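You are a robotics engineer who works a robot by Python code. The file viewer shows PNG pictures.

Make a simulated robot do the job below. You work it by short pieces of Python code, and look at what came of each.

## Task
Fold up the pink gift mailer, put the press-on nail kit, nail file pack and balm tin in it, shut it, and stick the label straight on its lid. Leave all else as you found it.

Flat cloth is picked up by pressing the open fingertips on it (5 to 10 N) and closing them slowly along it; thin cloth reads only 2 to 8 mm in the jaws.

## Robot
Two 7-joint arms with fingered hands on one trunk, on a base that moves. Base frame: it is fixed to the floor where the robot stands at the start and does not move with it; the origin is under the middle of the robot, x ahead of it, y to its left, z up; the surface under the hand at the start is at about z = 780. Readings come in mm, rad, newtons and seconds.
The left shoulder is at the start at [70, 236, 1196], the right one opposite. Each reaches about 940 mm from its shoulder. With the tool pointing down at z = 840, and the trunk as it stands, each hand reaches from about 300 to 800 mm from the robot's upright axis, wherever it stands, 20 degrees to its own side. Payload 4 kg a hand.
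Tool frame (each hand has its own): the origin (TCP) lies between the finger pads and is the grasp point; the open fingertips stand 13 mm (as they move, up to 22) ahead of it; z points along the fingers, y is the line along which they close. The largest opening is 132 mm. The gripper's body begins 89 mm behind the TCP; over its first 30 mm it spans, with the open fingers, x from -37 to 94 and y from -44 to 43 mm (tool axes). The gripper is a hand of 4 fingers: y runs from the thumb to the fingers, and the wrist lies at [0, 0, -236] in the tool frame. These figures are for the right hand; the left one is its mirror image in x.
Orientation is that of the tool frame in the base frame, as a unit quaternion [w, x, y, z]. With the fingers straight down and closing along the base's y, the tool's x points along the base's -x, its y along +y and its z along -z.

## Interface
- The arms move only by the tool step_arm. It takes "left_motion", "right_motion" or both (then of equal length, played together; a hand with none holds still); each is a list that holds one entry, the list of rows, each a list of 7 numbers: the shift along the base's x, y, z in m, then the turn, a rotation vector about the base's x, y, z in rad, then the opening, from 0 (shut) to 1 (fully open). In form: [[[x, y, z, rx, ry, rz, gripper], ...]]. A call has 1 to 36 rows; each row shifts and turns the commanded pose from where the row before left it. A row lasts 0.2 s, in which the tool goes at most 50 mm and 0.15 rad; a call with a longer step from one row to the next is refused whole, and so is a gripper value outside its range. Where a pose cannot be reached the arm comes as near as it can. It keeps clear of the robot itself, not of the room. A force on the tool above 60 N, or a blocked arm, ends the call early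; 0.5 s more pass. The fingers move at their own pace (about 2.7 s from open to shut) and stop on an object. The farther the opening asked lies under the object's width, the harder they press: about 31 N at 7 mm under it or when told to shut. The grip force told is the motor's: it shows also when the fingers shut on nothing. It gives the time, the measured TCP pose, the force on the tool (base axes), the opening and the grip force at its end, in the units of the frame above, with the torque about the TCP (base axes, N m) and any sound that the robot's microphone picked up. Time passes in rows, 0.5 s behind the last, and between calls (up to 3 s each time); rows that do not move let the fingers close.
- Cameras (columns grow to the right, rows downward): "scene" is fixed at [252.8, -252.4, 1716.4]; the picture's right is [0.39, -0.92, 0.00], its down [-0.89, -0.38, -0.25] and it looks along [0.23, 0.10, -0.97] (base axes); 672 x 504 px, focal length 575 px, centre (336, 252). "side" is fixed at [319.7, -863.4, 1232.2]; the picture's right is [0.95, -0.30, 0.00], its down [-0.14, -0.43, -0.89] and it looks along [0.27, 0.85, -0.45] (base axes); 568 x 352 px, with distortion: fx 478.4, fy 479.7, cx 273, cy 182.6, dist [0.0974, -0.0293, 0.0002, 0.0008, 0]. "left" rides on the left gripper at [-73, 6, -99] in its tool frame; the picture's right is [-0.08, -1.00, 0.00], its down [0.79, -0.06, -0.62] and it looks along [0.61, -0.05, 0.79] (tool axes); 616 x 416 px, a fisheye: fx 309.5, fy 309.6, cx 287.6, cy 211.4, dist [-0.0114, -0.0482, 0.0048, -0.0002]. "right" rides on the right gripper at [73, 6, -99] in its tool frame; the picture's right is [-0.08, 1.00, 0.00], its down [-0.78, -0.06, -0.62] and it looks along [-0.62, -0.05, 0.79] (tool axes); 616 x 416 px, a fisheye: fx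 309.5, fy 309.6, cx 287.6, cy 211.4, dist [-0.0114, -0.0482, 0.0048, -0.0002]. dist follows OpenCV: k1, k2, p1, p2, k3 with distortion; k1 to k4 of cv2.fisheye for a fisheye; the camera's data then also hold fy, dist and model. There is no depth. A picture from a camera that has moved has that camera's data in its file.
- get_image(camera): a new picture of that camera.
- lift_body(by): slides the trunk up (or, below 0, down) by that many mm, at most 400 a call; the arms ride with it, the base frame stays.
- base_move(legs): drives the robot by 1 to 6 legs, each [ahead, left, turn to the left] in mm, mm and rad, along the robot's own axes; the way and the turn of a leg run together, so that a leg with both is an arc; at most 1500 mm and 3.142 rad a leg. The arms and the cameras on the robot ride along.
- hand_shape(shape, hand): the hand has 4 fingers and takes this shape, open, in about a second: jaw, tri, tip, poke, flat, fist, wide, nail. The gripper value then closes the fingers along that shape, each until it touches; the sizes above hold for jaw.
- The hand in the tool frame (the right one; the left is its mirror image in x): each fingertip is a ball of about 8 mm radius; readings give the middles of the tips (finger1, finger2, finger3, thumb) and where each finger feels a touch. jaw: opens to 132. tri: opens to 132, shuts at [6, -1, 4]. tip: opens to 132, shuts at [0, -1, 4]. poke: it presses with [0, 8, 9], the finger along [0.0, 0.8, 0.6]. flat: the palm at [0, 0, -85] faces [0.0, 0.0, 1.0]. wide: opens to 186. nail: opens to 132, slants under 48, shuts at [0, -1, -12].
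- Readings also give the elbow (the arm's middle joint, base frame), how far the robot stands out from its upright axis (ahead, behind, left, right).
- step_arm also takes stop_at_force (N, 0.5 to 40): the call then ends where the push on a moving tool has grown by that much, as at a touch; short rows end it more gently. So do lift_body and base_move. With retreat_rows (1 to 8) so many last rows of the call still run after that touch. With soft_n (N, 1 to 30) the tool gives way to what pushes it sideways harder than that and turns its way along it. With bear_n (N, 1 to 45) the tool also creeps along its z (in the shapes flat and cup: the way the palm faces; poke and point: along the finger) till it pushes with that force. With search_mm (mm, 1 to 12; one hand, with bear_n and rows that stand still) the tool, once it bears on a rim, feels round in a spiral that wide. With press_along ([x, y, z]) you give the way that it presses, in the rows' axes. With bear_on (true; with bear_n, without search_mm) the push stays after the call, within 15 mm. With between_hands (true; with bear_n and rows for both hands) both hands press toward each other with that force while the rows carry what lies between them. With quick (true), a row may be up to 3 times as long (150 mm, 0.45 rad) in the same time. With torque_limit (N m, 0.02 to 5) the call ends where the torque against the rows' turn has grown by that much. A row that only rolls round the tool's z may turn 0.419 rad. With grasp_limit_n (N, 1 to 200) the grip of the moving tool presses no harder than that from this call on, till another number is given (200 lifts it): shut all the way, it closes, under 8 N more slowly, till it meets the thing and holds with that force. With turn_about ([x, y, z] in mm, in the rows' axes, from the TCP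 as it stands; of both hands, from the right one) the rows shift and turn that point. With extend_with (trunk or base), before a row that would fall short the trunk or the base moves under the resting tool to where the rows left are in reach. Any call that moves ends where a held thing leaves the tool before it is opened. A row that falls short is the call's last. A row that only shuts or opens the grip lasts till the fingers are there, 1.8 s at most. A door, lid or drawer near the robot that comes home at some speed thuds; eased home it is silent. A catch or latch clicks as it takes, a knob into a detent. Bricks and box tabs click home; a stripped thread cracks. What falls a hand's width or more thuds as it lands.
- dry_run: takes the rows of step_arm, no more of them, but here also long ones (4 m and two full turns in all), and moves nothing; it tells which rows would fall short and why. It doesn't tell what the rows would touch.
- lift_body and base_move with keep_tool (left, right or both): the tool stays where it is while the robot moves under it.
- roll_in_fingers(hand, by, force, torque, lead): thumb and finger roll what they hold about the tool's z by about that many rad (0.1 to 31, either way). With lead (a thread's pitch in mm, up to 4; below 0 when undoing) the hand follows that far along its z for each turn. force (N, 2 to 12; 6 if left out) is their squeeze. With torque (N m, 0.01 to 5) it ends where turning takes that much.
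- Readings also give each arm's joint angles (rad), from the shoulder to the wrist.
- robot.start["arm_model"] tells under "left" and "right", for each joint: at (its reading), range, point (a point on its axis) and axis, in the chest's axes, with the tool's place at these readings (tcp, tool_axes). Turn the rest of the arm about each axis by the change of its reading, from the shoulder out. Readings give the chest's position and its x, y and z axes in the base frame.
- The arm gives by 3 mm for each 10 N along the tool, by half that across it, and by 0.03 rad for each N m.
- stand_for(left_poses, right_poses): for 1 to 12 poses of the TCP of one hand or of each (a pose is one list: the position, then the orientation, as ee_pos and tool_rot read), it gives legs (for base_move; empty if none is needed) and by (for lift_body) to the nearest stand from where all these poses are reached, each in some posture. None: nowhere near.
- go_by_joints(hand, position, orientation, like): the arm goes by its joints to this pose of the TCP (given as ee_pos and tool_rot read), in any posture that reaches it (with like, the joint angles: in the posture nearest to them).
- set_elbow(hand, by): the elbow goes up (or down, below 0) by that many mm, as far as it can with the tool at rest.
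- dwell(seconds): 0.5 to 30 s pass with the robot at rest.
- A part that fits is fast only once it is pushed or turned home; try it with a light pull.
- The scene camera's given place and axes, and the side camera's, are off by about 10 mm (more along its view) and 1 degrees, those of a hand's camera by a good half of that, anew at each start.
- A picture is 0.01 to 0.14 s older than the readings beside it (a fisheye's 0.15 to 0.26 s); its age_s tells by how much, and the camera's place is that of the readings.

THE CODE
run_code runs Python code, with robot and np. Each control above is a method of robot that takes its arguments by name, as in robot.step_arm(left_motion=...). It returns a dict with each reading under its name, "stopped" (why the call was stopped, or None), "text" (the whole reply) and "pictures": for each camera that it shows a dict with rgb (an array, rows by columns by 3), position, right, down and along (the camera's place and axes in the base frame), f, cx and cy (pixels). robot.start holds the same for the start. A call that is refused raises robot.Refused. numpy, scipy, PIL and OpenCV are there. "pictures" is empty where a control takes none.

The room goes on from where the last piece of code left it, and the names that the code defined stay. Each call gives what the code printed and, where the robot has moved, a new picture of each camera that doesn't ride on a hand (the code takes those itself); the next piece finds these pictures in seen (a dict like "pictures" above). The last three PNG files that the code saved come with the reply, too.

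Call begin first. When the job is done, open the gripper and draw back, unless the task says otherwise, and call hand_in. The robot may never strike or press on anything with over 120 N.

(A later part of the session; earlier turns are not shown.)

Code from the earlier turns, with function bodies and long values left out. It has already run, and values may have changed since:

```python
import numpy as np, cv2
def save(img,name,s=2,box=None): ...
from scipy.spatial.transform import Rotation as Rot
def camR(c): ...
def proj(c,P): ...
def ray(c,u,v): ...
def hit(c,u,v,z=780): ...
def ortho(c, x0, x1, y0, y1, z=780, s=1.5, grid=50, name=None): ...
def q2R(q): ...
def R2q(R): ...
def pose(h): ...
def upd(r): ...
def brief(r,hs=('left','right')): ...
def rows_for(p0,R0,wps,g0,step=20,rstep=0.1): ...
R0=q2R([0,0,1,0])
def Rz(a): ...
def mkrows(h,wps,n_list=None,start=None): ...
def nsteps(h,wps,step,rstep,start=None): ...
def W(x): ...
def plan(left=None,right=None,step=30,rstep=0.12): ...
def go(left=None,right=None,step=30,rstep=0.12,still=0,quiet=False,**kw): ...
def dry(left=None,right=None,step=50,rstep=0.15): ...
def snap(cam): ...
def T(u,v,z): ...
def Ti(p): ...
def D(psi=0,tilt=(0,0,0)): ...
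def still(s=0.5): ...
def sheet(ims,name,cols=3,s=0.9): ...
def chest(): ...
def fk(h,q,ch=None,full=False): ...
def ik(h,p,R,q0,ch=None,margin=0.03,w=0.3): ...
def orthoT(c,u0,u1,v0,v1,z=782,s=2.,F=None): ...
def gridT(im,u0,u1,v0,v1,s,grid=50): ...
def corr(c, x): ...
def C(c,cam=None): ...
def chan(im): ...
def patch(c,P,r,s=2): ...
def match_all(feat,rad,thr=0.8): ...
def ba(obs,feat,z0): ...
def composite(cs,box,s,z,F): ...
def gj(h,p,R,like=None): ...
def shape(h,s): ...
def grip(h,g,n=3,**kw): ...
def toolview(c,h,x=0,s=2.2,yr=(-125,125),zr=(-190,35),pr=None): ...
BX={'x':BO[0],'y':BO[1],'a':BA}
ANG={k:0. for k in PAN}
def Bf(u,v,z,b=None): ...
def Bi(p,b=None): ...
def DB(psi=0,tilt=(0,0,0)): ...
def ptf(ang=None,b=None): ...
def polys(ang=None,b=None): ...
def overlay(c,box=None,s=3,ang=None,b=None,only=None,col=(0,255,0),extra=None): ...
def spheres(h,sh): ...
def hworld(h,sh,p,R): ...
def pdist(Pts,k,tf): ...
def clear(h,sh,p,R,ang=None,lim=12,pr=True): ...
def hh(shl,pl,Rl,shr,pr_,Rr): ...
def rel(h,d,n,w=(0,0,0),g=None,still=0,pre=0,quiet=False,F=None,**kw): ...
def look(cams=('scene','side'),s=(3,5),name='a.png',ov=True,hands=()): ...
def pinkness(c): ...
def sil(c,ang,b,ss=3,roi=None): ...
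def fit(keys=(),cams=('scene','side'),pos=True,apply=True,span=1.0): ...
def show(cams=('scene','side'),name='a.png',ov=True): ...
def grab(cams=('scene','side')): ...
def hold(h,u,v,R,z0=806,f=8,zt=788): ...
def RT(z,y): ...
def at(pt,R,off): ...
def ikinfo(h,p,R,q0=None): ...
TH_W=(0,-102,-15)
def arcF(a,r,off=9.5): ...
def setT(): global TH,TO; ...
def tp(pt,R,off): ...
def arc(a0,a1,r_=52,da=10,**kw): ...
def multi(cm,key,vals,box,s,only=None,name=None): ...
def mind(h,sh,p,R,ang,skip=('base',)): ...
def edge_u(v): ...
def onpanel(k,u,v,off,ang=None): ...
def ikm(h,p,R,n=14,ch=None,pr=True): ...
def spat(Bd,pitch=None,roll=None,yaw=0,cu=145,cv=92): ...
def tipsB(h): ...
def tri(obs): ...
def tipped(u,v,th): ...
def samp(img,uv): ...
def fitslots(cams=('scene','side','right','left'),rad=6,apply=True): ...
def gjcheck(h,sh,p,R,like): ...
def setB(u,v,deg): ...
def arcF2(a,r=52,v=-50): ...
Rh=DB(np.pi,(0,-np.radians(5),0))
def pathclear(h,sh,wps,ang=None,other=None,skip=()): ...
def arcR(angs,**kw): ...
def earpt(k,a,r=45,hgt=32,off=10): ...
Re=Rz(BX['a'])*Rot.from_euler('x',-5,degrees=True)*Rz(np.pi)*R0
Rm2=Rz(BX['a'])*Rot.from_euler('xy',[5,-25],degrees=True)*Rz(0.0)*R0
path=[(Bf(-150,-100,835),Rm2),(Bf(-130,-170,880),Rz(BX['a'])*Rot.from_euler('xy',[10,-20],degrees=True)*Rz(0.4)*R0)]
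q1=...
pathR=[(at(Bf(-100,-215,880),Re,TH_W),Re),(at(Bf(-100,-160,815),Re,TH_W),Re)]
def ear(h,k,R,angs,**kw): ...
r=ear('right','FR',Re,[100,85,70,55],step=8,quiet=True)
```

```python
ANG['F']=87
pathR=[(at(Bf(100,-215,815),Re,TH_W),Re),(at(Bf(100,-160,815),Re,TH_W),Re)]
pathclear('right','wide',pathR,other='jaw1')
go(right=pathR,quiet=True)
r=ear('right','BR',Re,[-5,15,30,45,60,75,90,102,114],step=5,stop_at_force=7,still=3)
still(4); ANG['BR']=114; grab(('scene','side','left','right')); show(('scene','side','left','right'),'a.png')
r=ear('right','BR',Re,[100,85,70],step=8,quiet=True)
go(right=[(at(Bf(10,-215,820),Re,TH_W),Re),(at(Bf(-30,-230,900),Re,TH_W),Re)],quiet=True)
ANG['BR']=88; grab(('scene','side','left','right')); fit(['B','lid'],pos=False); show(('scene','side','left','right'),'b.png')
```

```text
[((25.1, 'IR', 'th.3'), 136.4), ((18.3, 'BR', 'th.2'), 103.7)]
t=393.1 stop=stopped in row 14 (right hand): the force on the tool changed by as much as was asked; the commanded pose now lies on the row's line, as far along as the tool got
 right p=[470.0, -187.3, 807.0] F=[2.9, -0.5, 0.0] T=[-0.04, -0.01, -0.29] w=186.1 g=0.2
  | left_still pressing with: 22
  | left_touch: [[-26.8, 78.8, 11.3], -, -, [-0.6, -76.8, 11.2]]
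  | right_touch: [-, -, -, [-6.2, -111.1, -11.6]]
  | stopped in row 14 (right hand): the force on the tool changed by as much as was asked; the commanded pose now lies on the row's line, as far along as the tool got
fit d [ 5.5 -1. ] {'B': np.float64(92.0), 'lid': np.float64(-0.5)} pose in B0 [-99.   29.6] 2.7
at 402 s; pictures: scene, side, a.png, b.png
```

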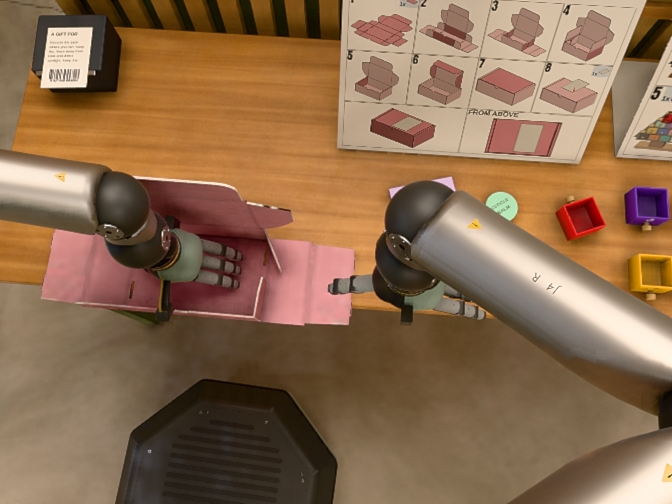

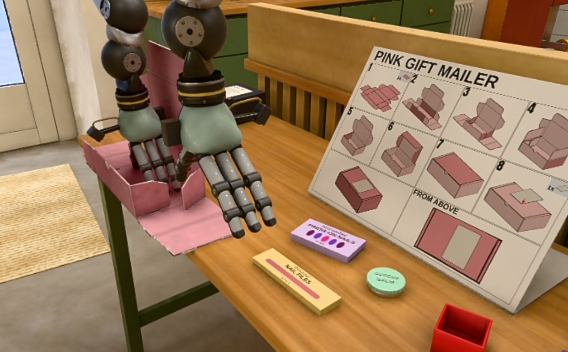

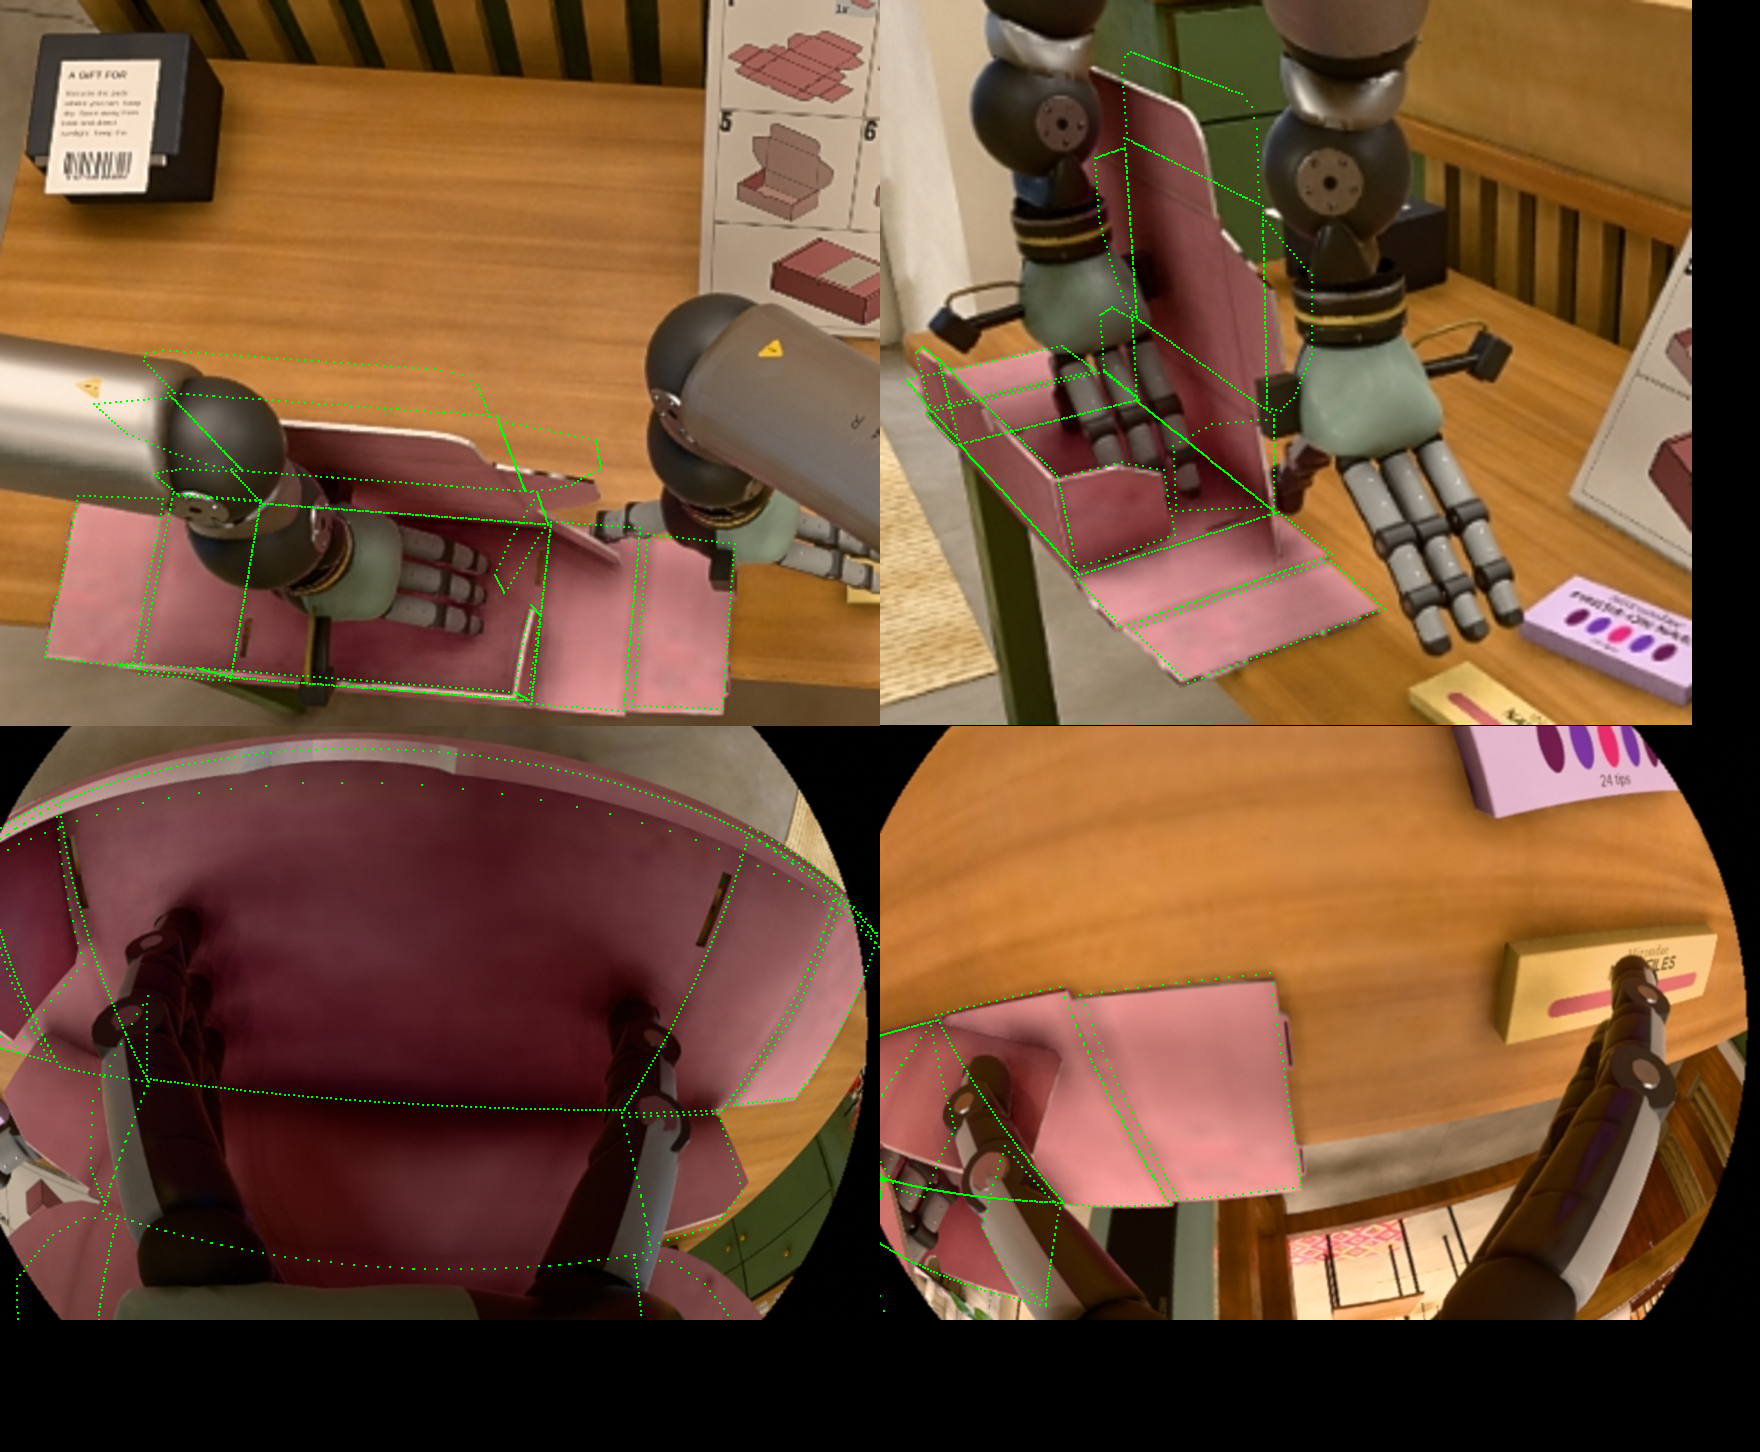

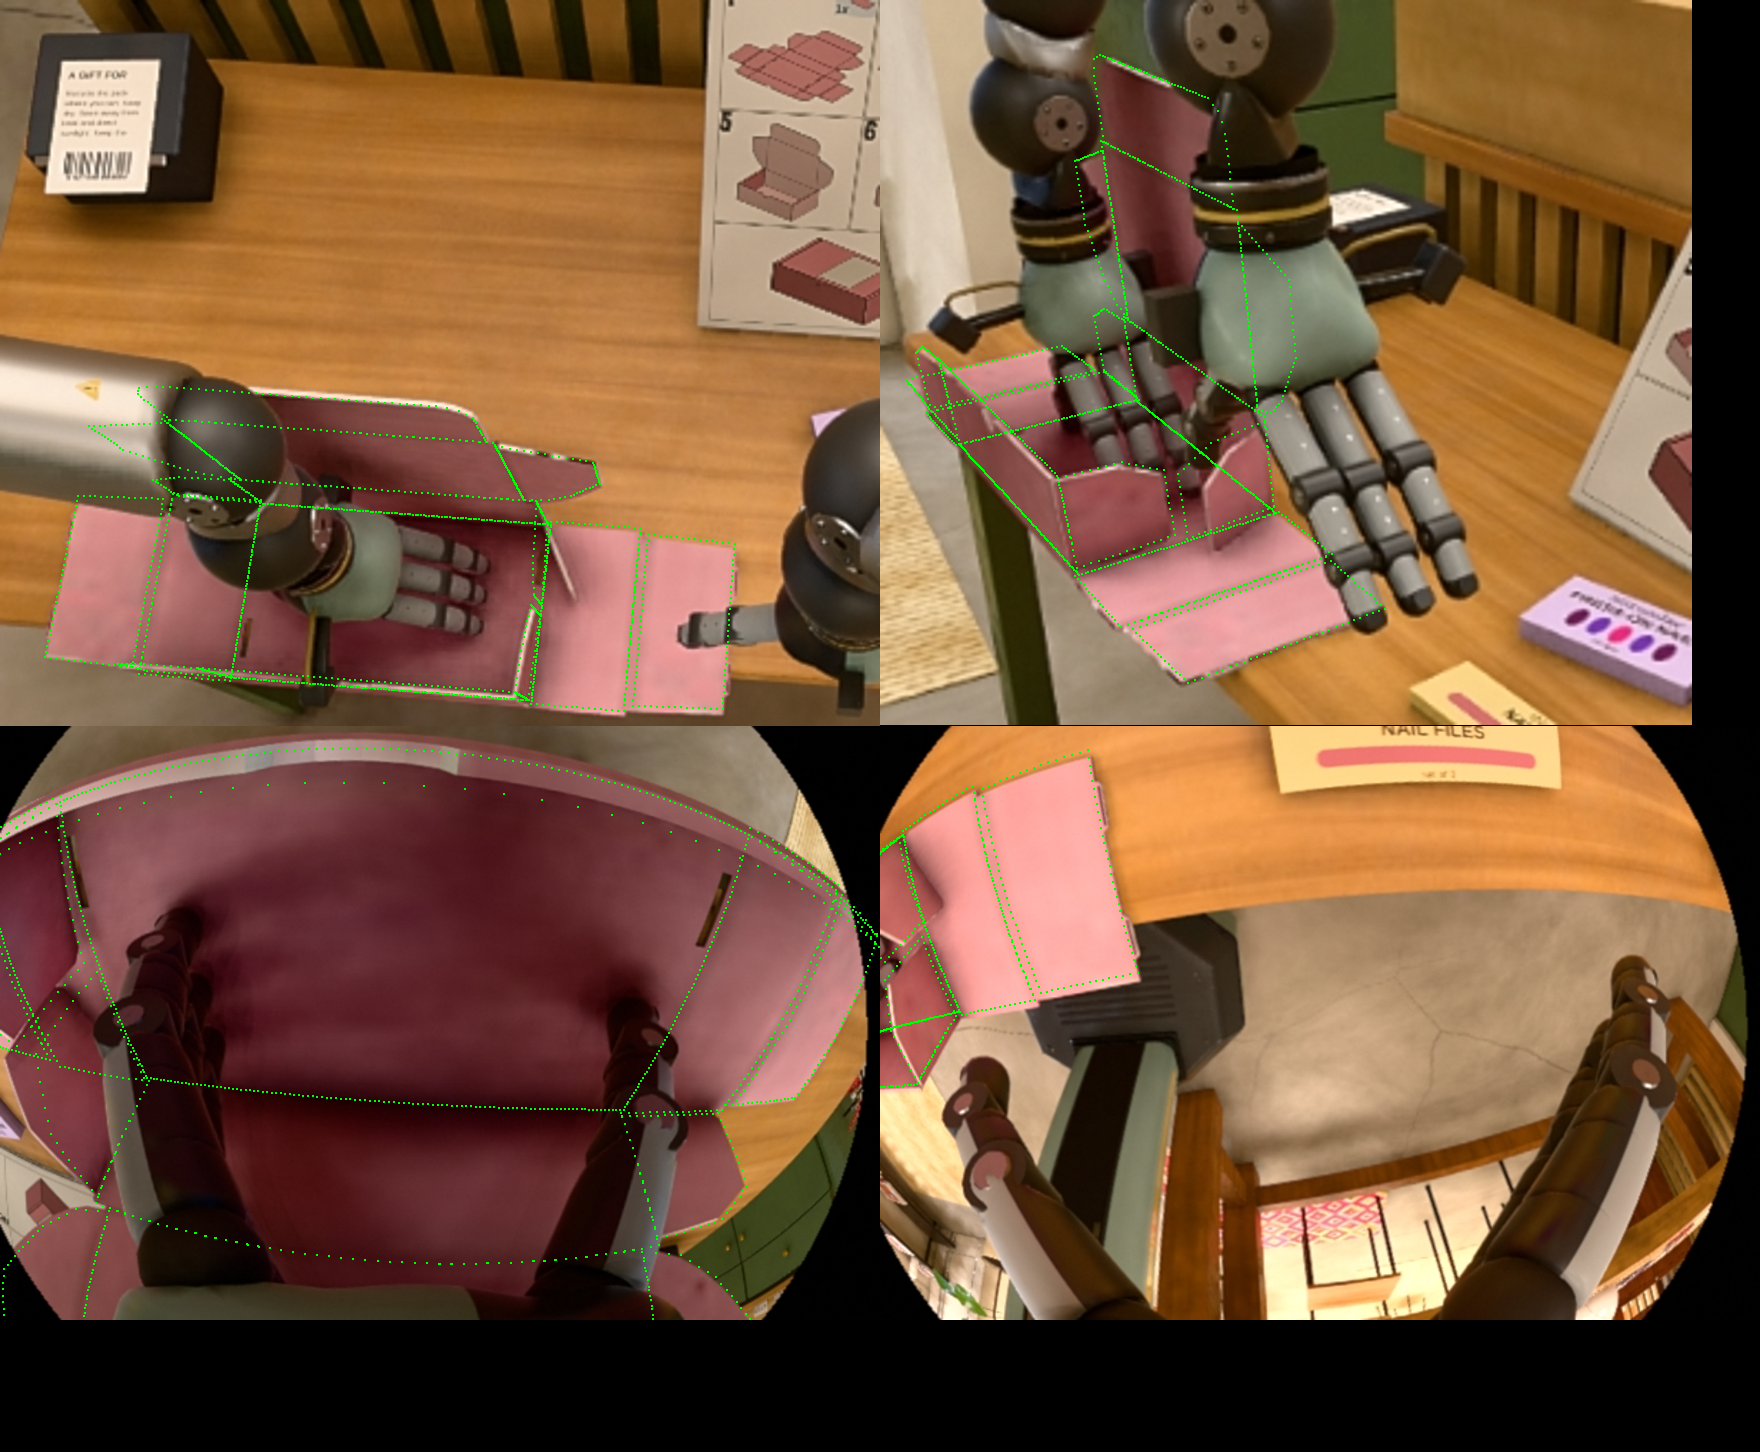

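```python
ANG.update(BR=66,B=90); 
def ear(h,k,R,angs,hgt=32,r_=45,**kw): return go(**{h:[(at(earpt(k,a,r_,hgt),R,TH_W),R) for a in angs]},**kw)
go(right=[(at(Bf(25,-200,830),Re,TH_W),Re),(at(Bf(30,-175,805),Re,TH_W),Re)],quiet=True)
r=ear('right','BR',Re,[55,70,85,100,114],hgt=22,step=4,stop_at_force=5,still=3)
if not r['stopped']:
    still(4)
    grab(('scene','side','left','right')); ANG['BR']=114; show(('scene','side','left','right'),'a.png')
    r=ear('right','BR',Re,[100,85,70],hgt=22,step=8,quiet=True)
    go(right=[(at(Bf(10,-215,820),Re,TH_W),Re),(at(Bf(-70,-260,880),Re,TH_W),Re)],quiet=True)
    ANG['BR']=88
grab(('scene','side','left','right')); fit(['B','lid'],pos=False); show(('scene','side','left','right'),'b.png')
```

```text
t=409.5 stop=None
 right p=[424.3, -146.8, 796.4] F=[-0.9, -1.2, -0.3] T=[0.0, 0.01, 0.1] w=186.1 g=0.1
  | left_mean force: [-1.55, 0.53, 22.57]
  | left_still pressing with: 22
  | left_touch: [[-26.4, 78.8, 11.3], -, -, [-0.5, -77.0, 11.3]]
  | right_mean force: [-0.26, -0.94, 0.14]
  | right_touch: [-, -, -, [6.6, -110.6, -10.6]]
fit d [0.5 0. ] {'B': np.float64(90.5), 'lid': np.float64(-0.5)} pose in B0 [-99.   29.6] 2.7
at 417 s; pictures: scene, side, a.png, b.png
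```

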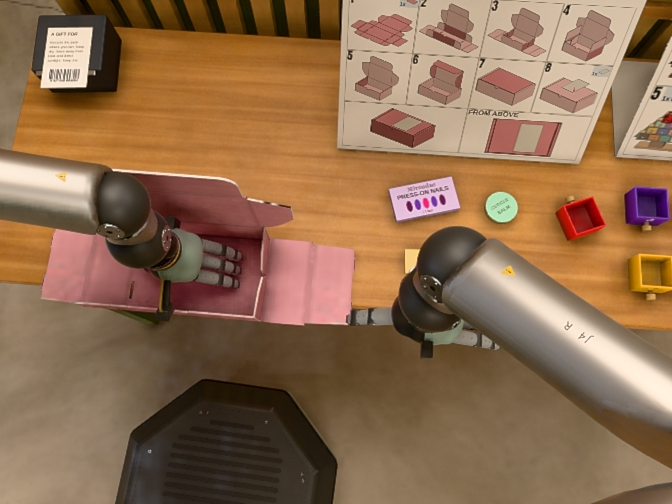

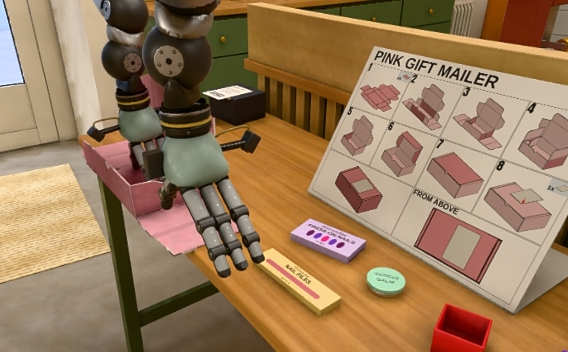

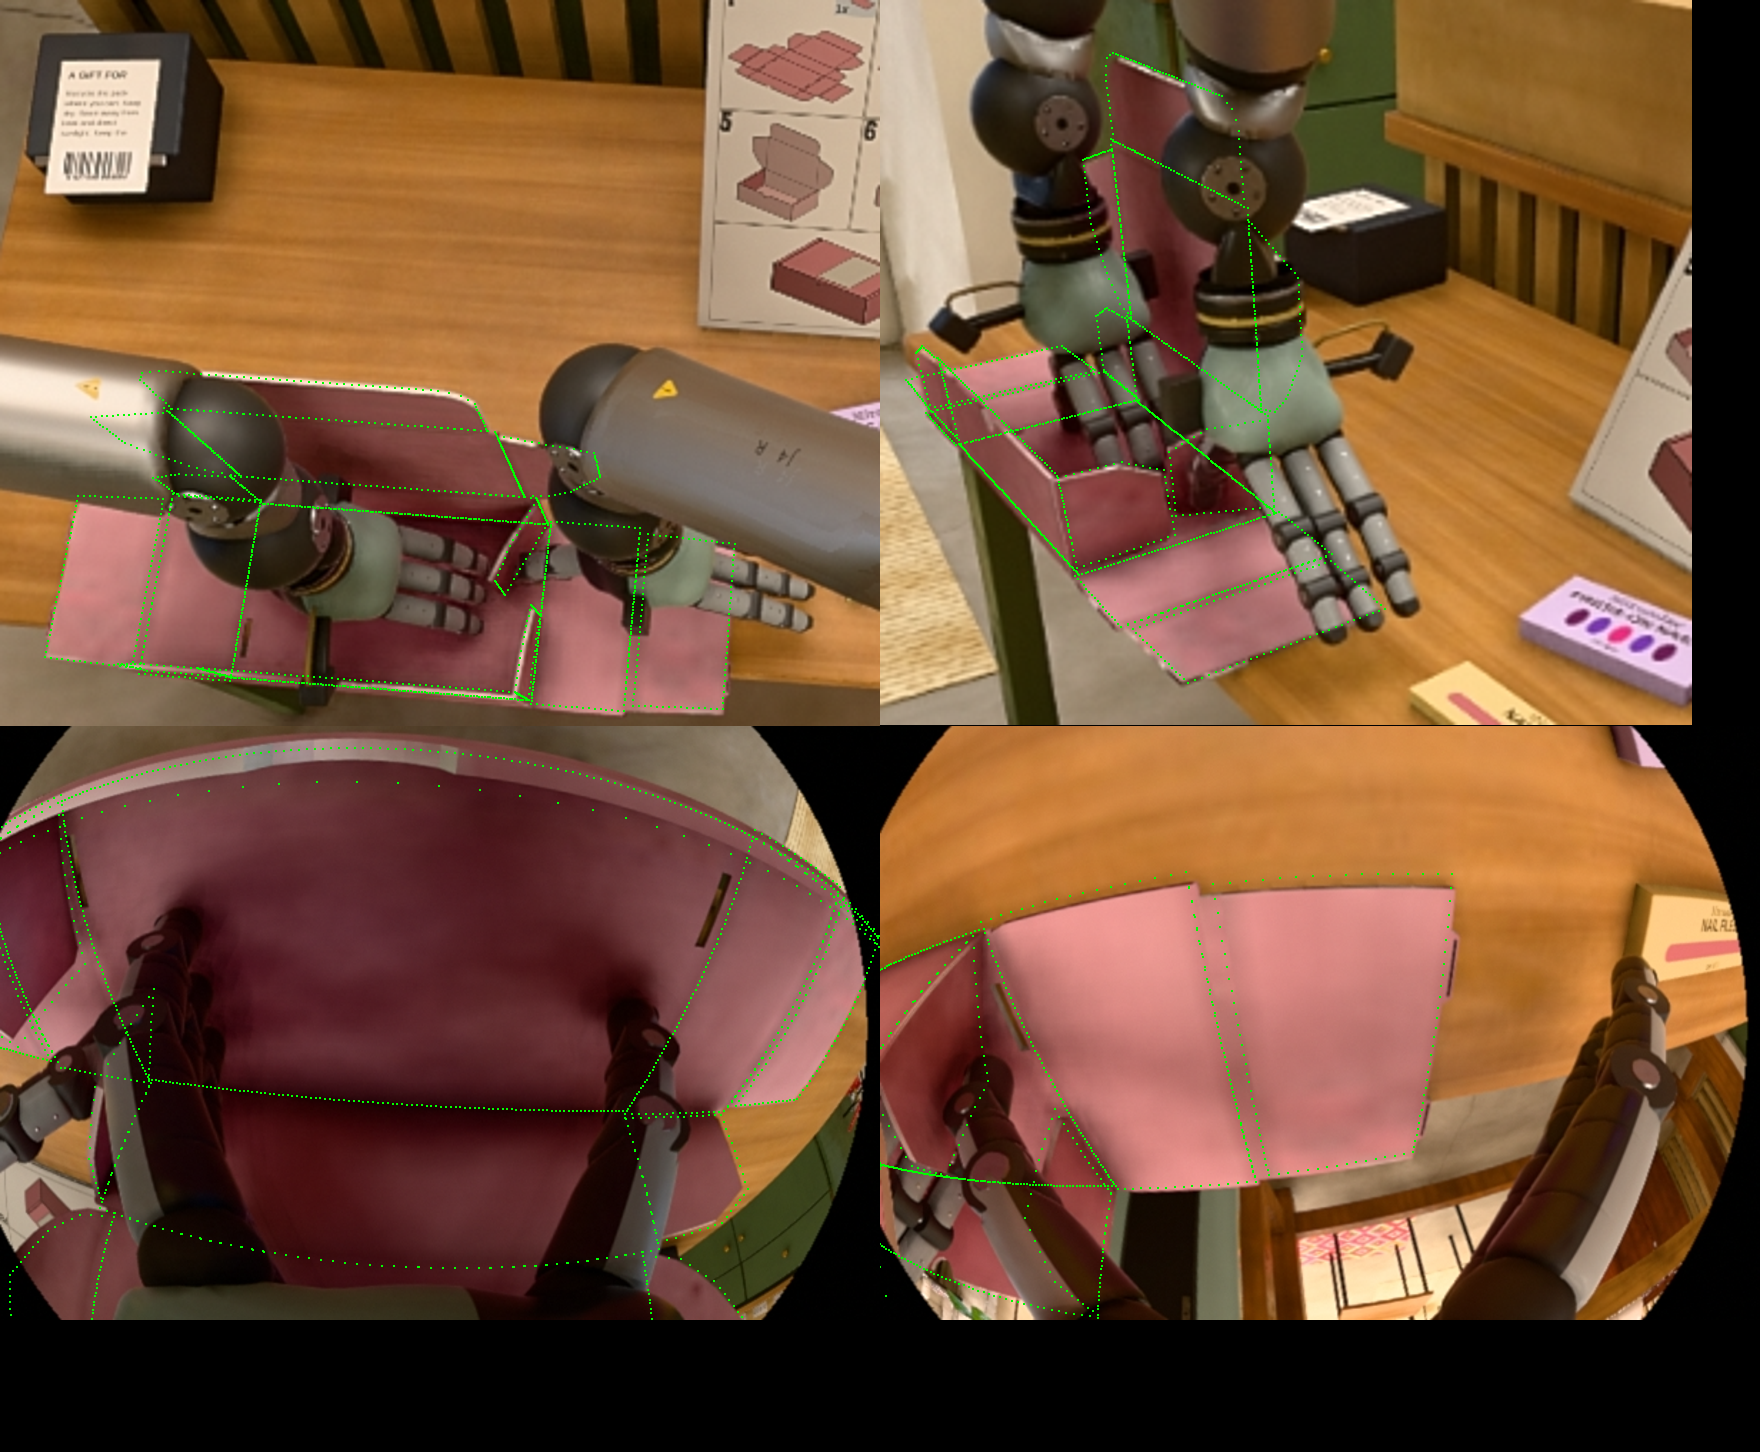

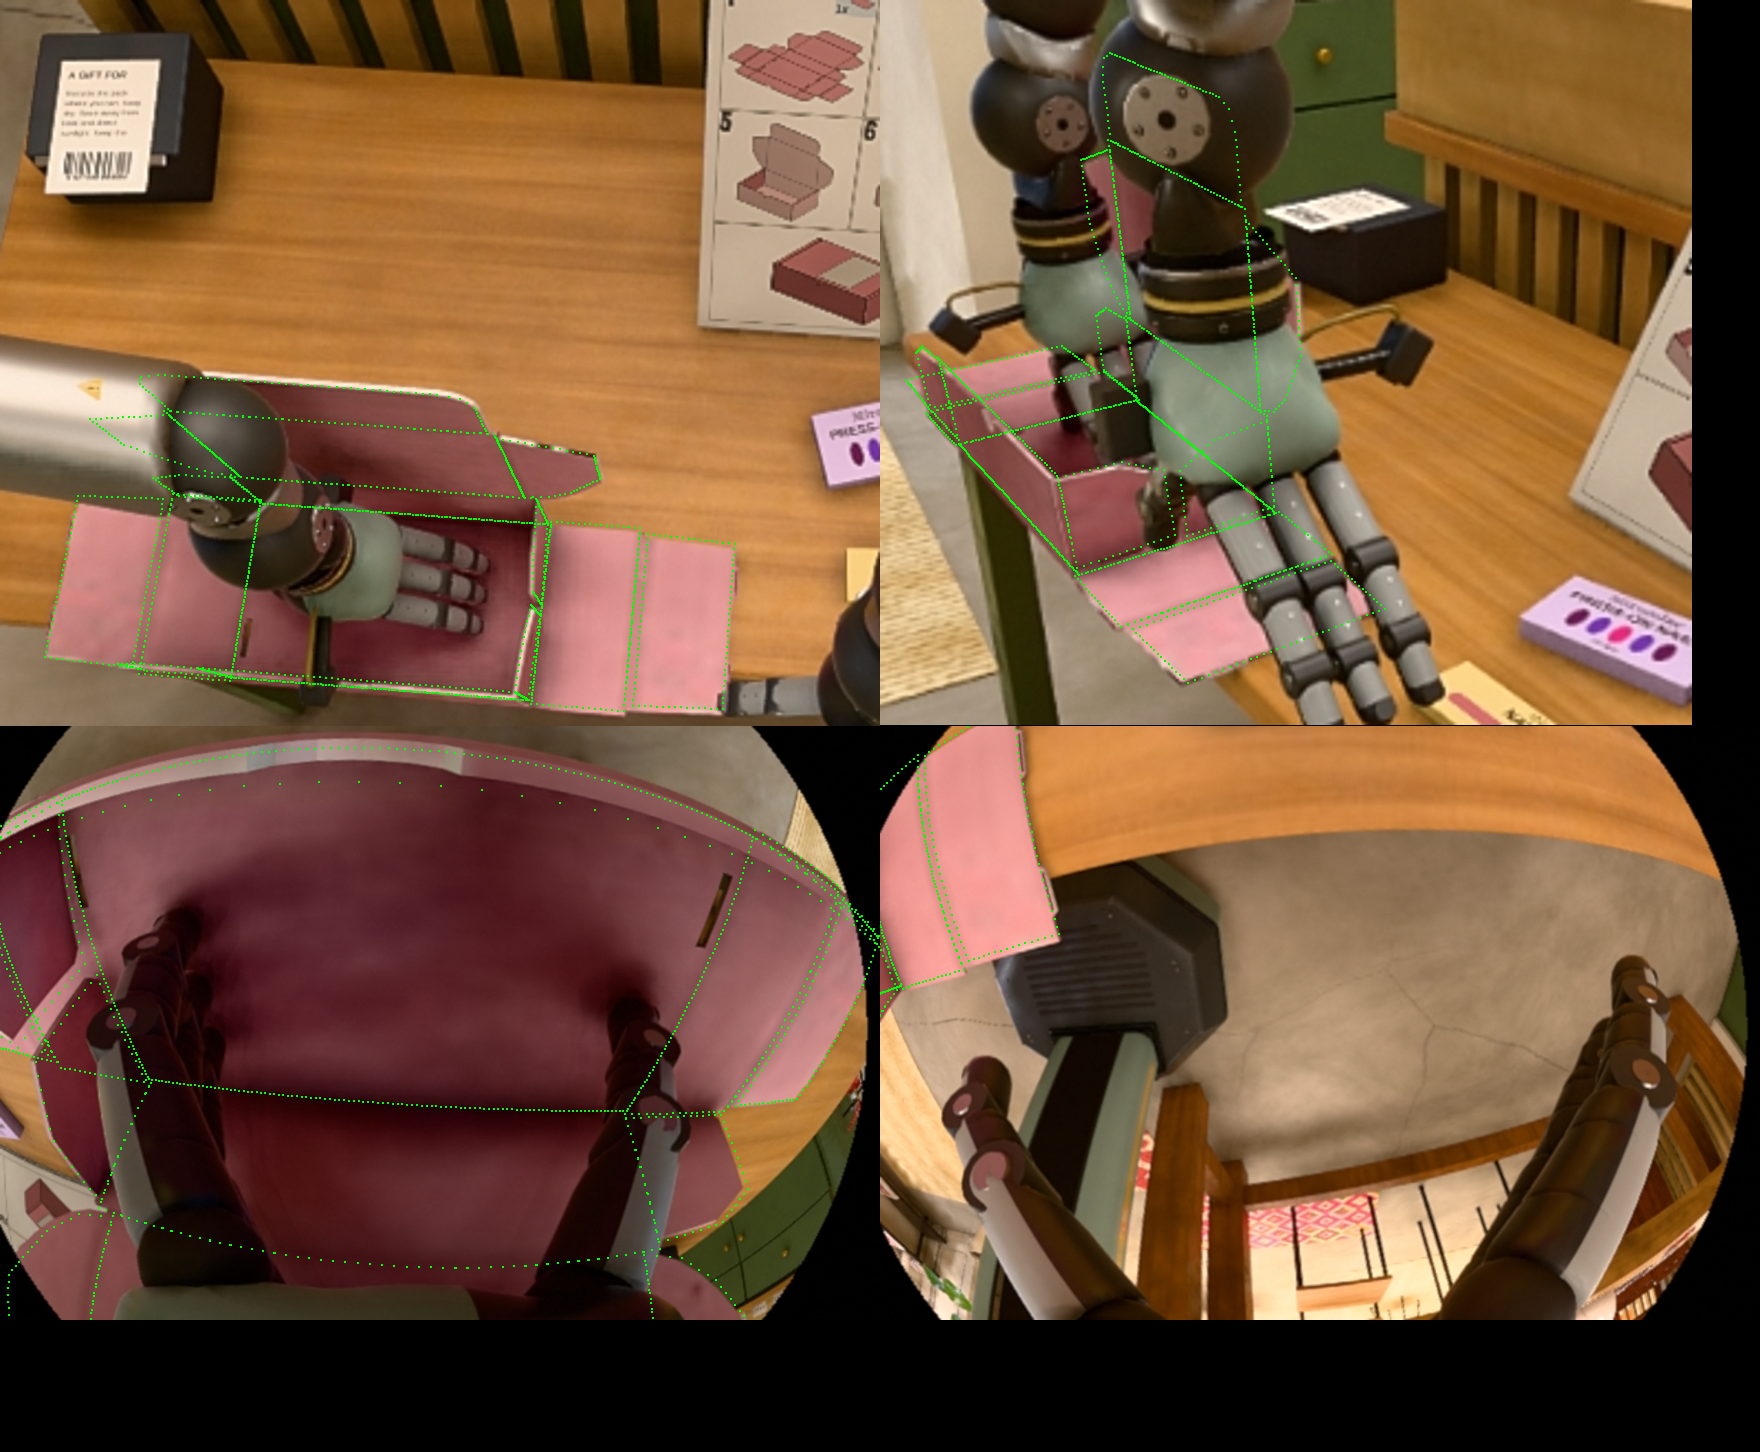

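```python
ReL=Rz(BX['a'])*Rot.from_euler('x',5,degrees=True)*R0
rel('left',(0,0,20),4,quiet=True)
pathL=[(Bf(0,15,880),Rh),(Bf(-25,30,930),Rh),(Bf(-50,290,930),DB(3.1)),(Bf(-50,300,930),DB(1.57)),(at(Bf(-100,215,880),ReL,TH_W),ReL)]
pathclear('left','jaw1',pathL); go(left=pathL,quiet=True); shape('left','wide')
RhR=DB(0,(0,-np.radians(5),0))
pathR=[(Bf(-70,-330,930),DB(1.57)),(Bf(-60,-300,930),RhR)]
go(right=pathR,quiet=True); shape('right','jaw')
grab(('scene','side','left','right')); fitslots(); fit(['B','lid'],pos=False)
pathR=[(Bf(-25,-15,930),RhR),(Bf(4,-15,860),RhR),(Bf(8,-15,808),RhR)]
pathclear('right','jaw1',pathR,other='wide'); show(('scene','side','left','right'))
```

```text
[((-0.2, 'lid', 'pod'), None), ((7.6, 'tuck', 'pod'), None), ((33.7, 'tuck', 'pod'), None), ((92.9, 'FL', 'f3.3'), None), ((69.3, 'FL', 'th.3'), None)]
left wide [[-22.6, 100.1, -11.0], [-0.5, 103.3, -13.4], [22.9, 101.2, -12.8], [0.1, -101.9, -15.7]] 184.3
right jaw [[22.8, 73.5, 4.4], [0.0, 72.9, 7.2], [-22.6, 74.1, 4.4], [-0.2, -74.5, 3.8]] 132.0
slots d [ 0.6 -1.2  1.2] score 1.59 pose in B0 [-98.8  28.3] 3.32
fit d [ 0.2 -0.8] {'B': np.float64(90.8), 'lid': np.float64(-1.2)} pose in B0 [-98.8  28.3] 3.32
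[((35.1, 'tuck', 'pod'), 152.9), ((4.5, 'tuck', 'pod'), 152.0), ((0.0, 'lid', 'pod'), 159.1)]
at 439 s; pictures: scene, side, a.png
```

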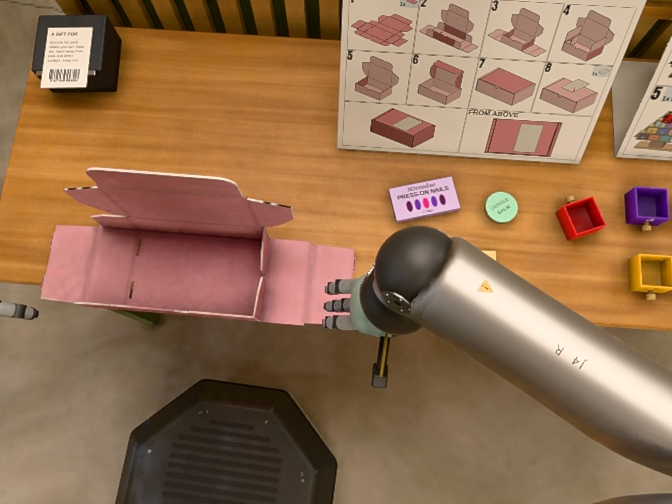

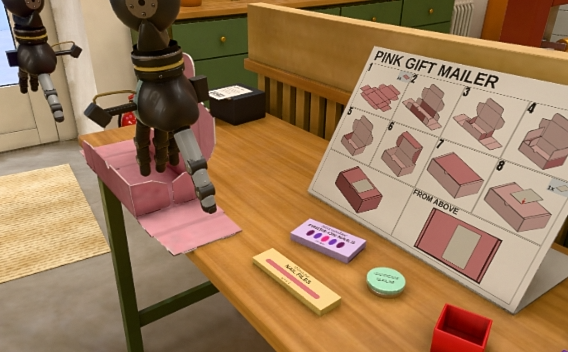

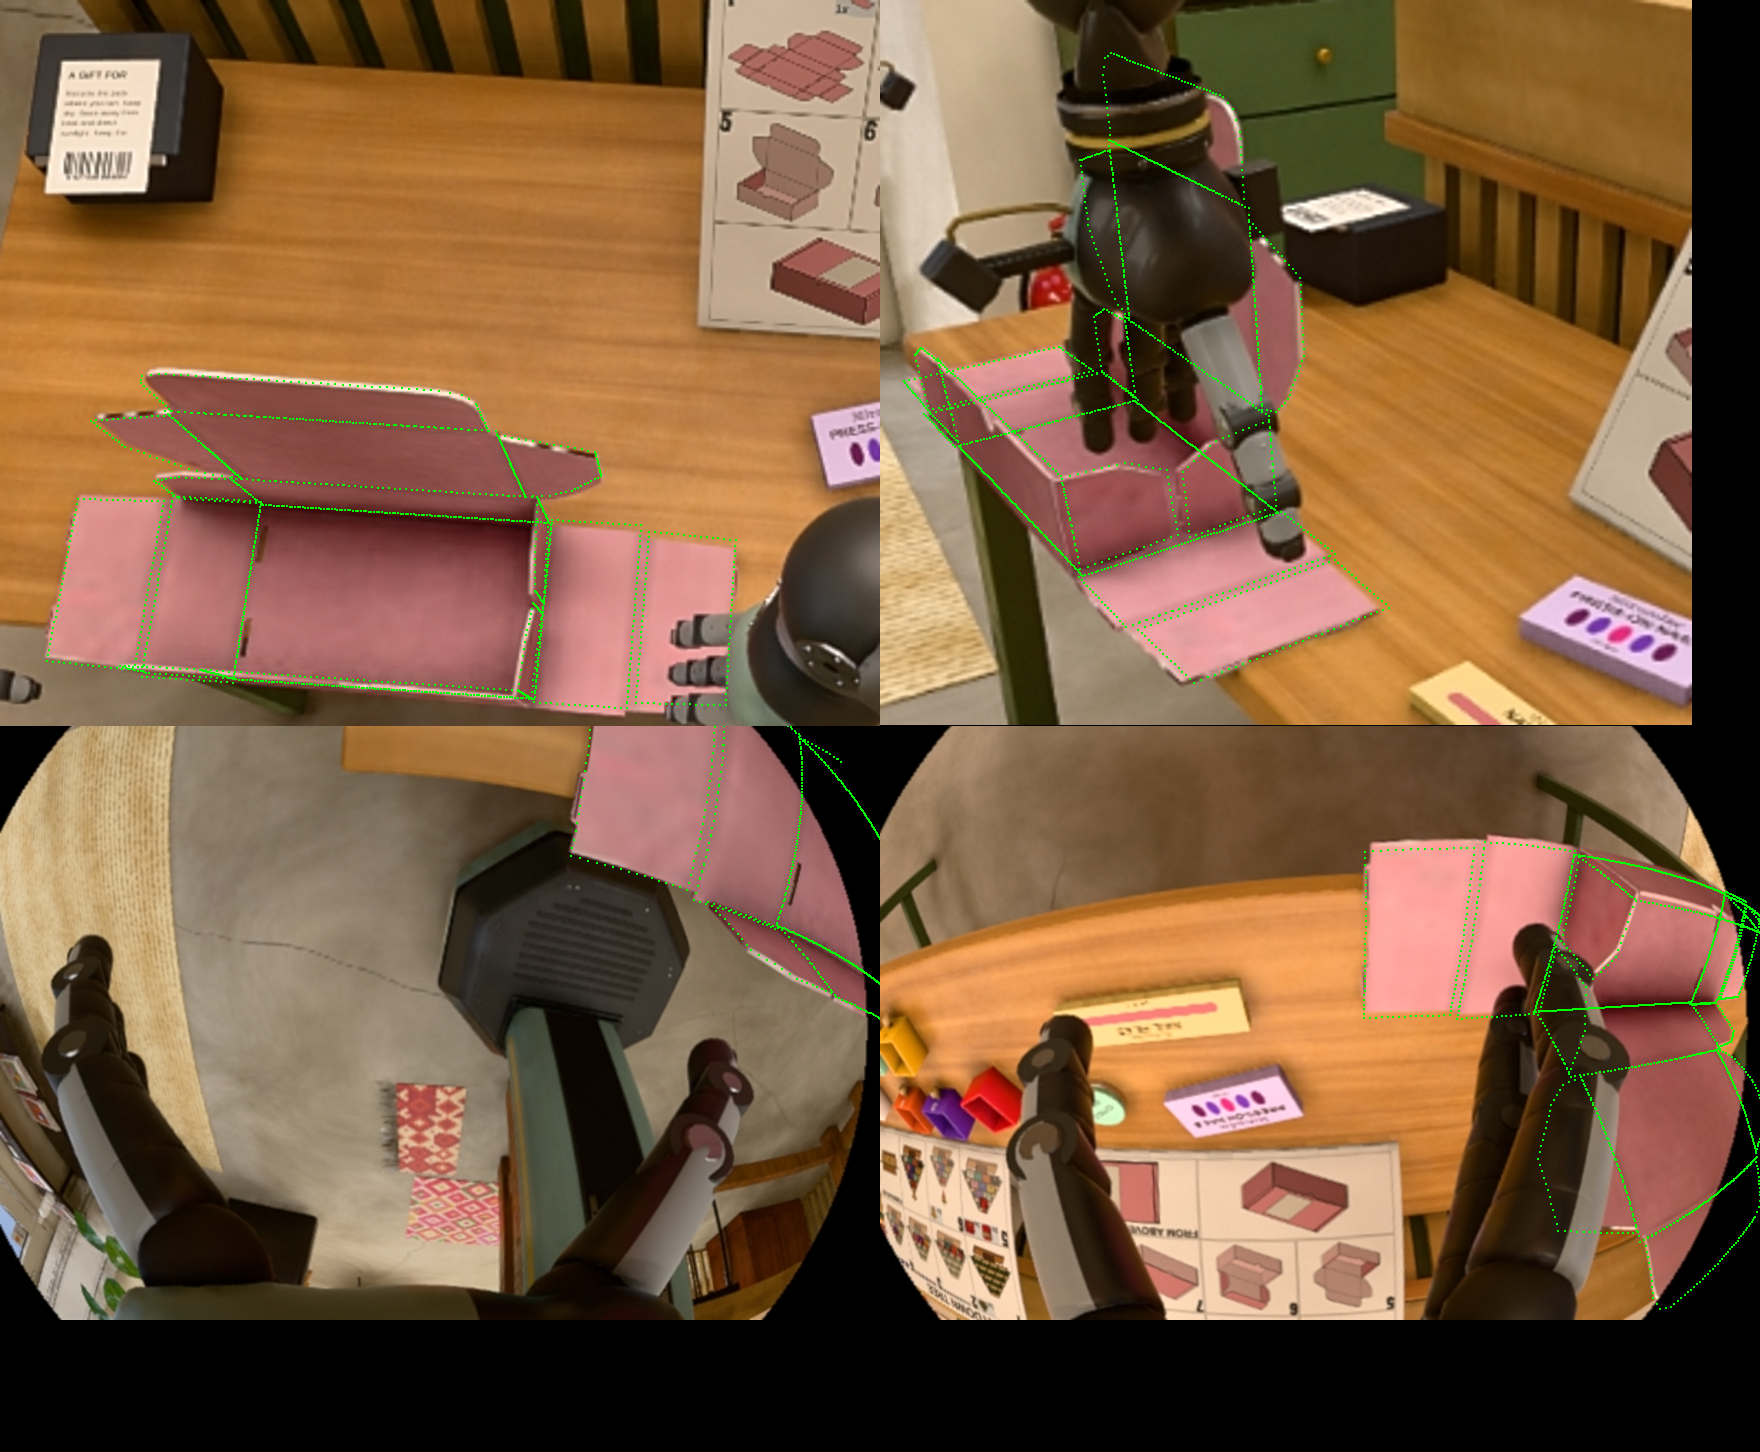

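```python
setB(-99.5,29.6,2.4)
go(right=[(Bf(-25,-15,930),RhR),(Bf(2,-15,860),RhR),(Bf(6,-15,808),RhR)],quiet=True)
r=rel('right',(0,0,-16),8,stop_at_force=4,quiet=True)
rel('right',(0,0,0),8,bear_n=20,bear_on=True,press_along=[0,0,-1])
grab(('scene','side','left','right')); fitslots()
go(left=[(at(Bf(-100,160,810),ReL,TH_W),ReL)],quiet=True)
r=ear('left','FL',ReL,[-5,15,30,45,60,75,90,102,114],hgt=24,step=5,stop_at_force=5,still=3)
if not r['stopped']:
    still(4); r=ear('left','FL',ReL,[100,85,70,55],hgt=24,step=8,quiet=True)
    go(left=(at(Bf(-20,215,815),ReL,TH_W),ReL),quiet=True); ANG['FL']=88
grab(('scene','side','left','right')); show(('scene','side','left','right'))
```

```text
t=445.6 stop=stopped in row 8 (right hand): the force on the tool changed by as much as was asked; the commanded pose now lies on the row's line, as far along as the tool got
 right p=[345.5, 26.9, 795.8] F=[0.7, -0.1, 1.0] T=[0.02, 0.03, 0.0] w=130.8 g=0.0
  | right_touch: [[23.6, 74.1, 11.9], -, -, [0.7, -76.6, 13.2]]
  | stopped in row 8 (right hand): the force on the tool changed by as much as was asked; the commanded pose now lies on the row's line, as far along as the tool got
   B: [  4.9 -14.8 795.8]
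t=447.7 stop=None
 right p=[345.1, 28.3, 795.3] F=[0.3, -1.2, 19.1] T=[0.32, 0.42, 0.07] w=131.8 g=0.1
  | left_mean force: [0.18, 0.06, -0.21]
  | right_mean force: [0.34, -2.21, 17.5]
  | right_still pressing with: 20
  | right_touch: [[26.9, 78.8, 11.2], -, -, [0.9, -77.3, 11.4]]
   B: [  4.9 -13.4 795.3]
slots d [-3.4  1.2 -2.8] score 1.63 pose in B0 [-102.4   31.7] 0.94
t=455.8 stop=None
 left p=[248.3, 227.5, 801.9] F=[0.2, 0.8, 0.5] T=[0.0, 0.03, 0.01] w=185.1 g=0.0
  | left_mean force: [-0.23, 0.93, -0.27]
  | left_touch: [-, -, -, [6.2, -112.3, -12.4]]
  | right_mean force: [-0.02, -1.24, 20.66]
  | right_still pressing with: 20
  | right_touch: [[26.4, 79.9, 11.5], -, -, [2.4, -78.4, 10.7]]
at 463 s; pictures: scene, side, a.png
```

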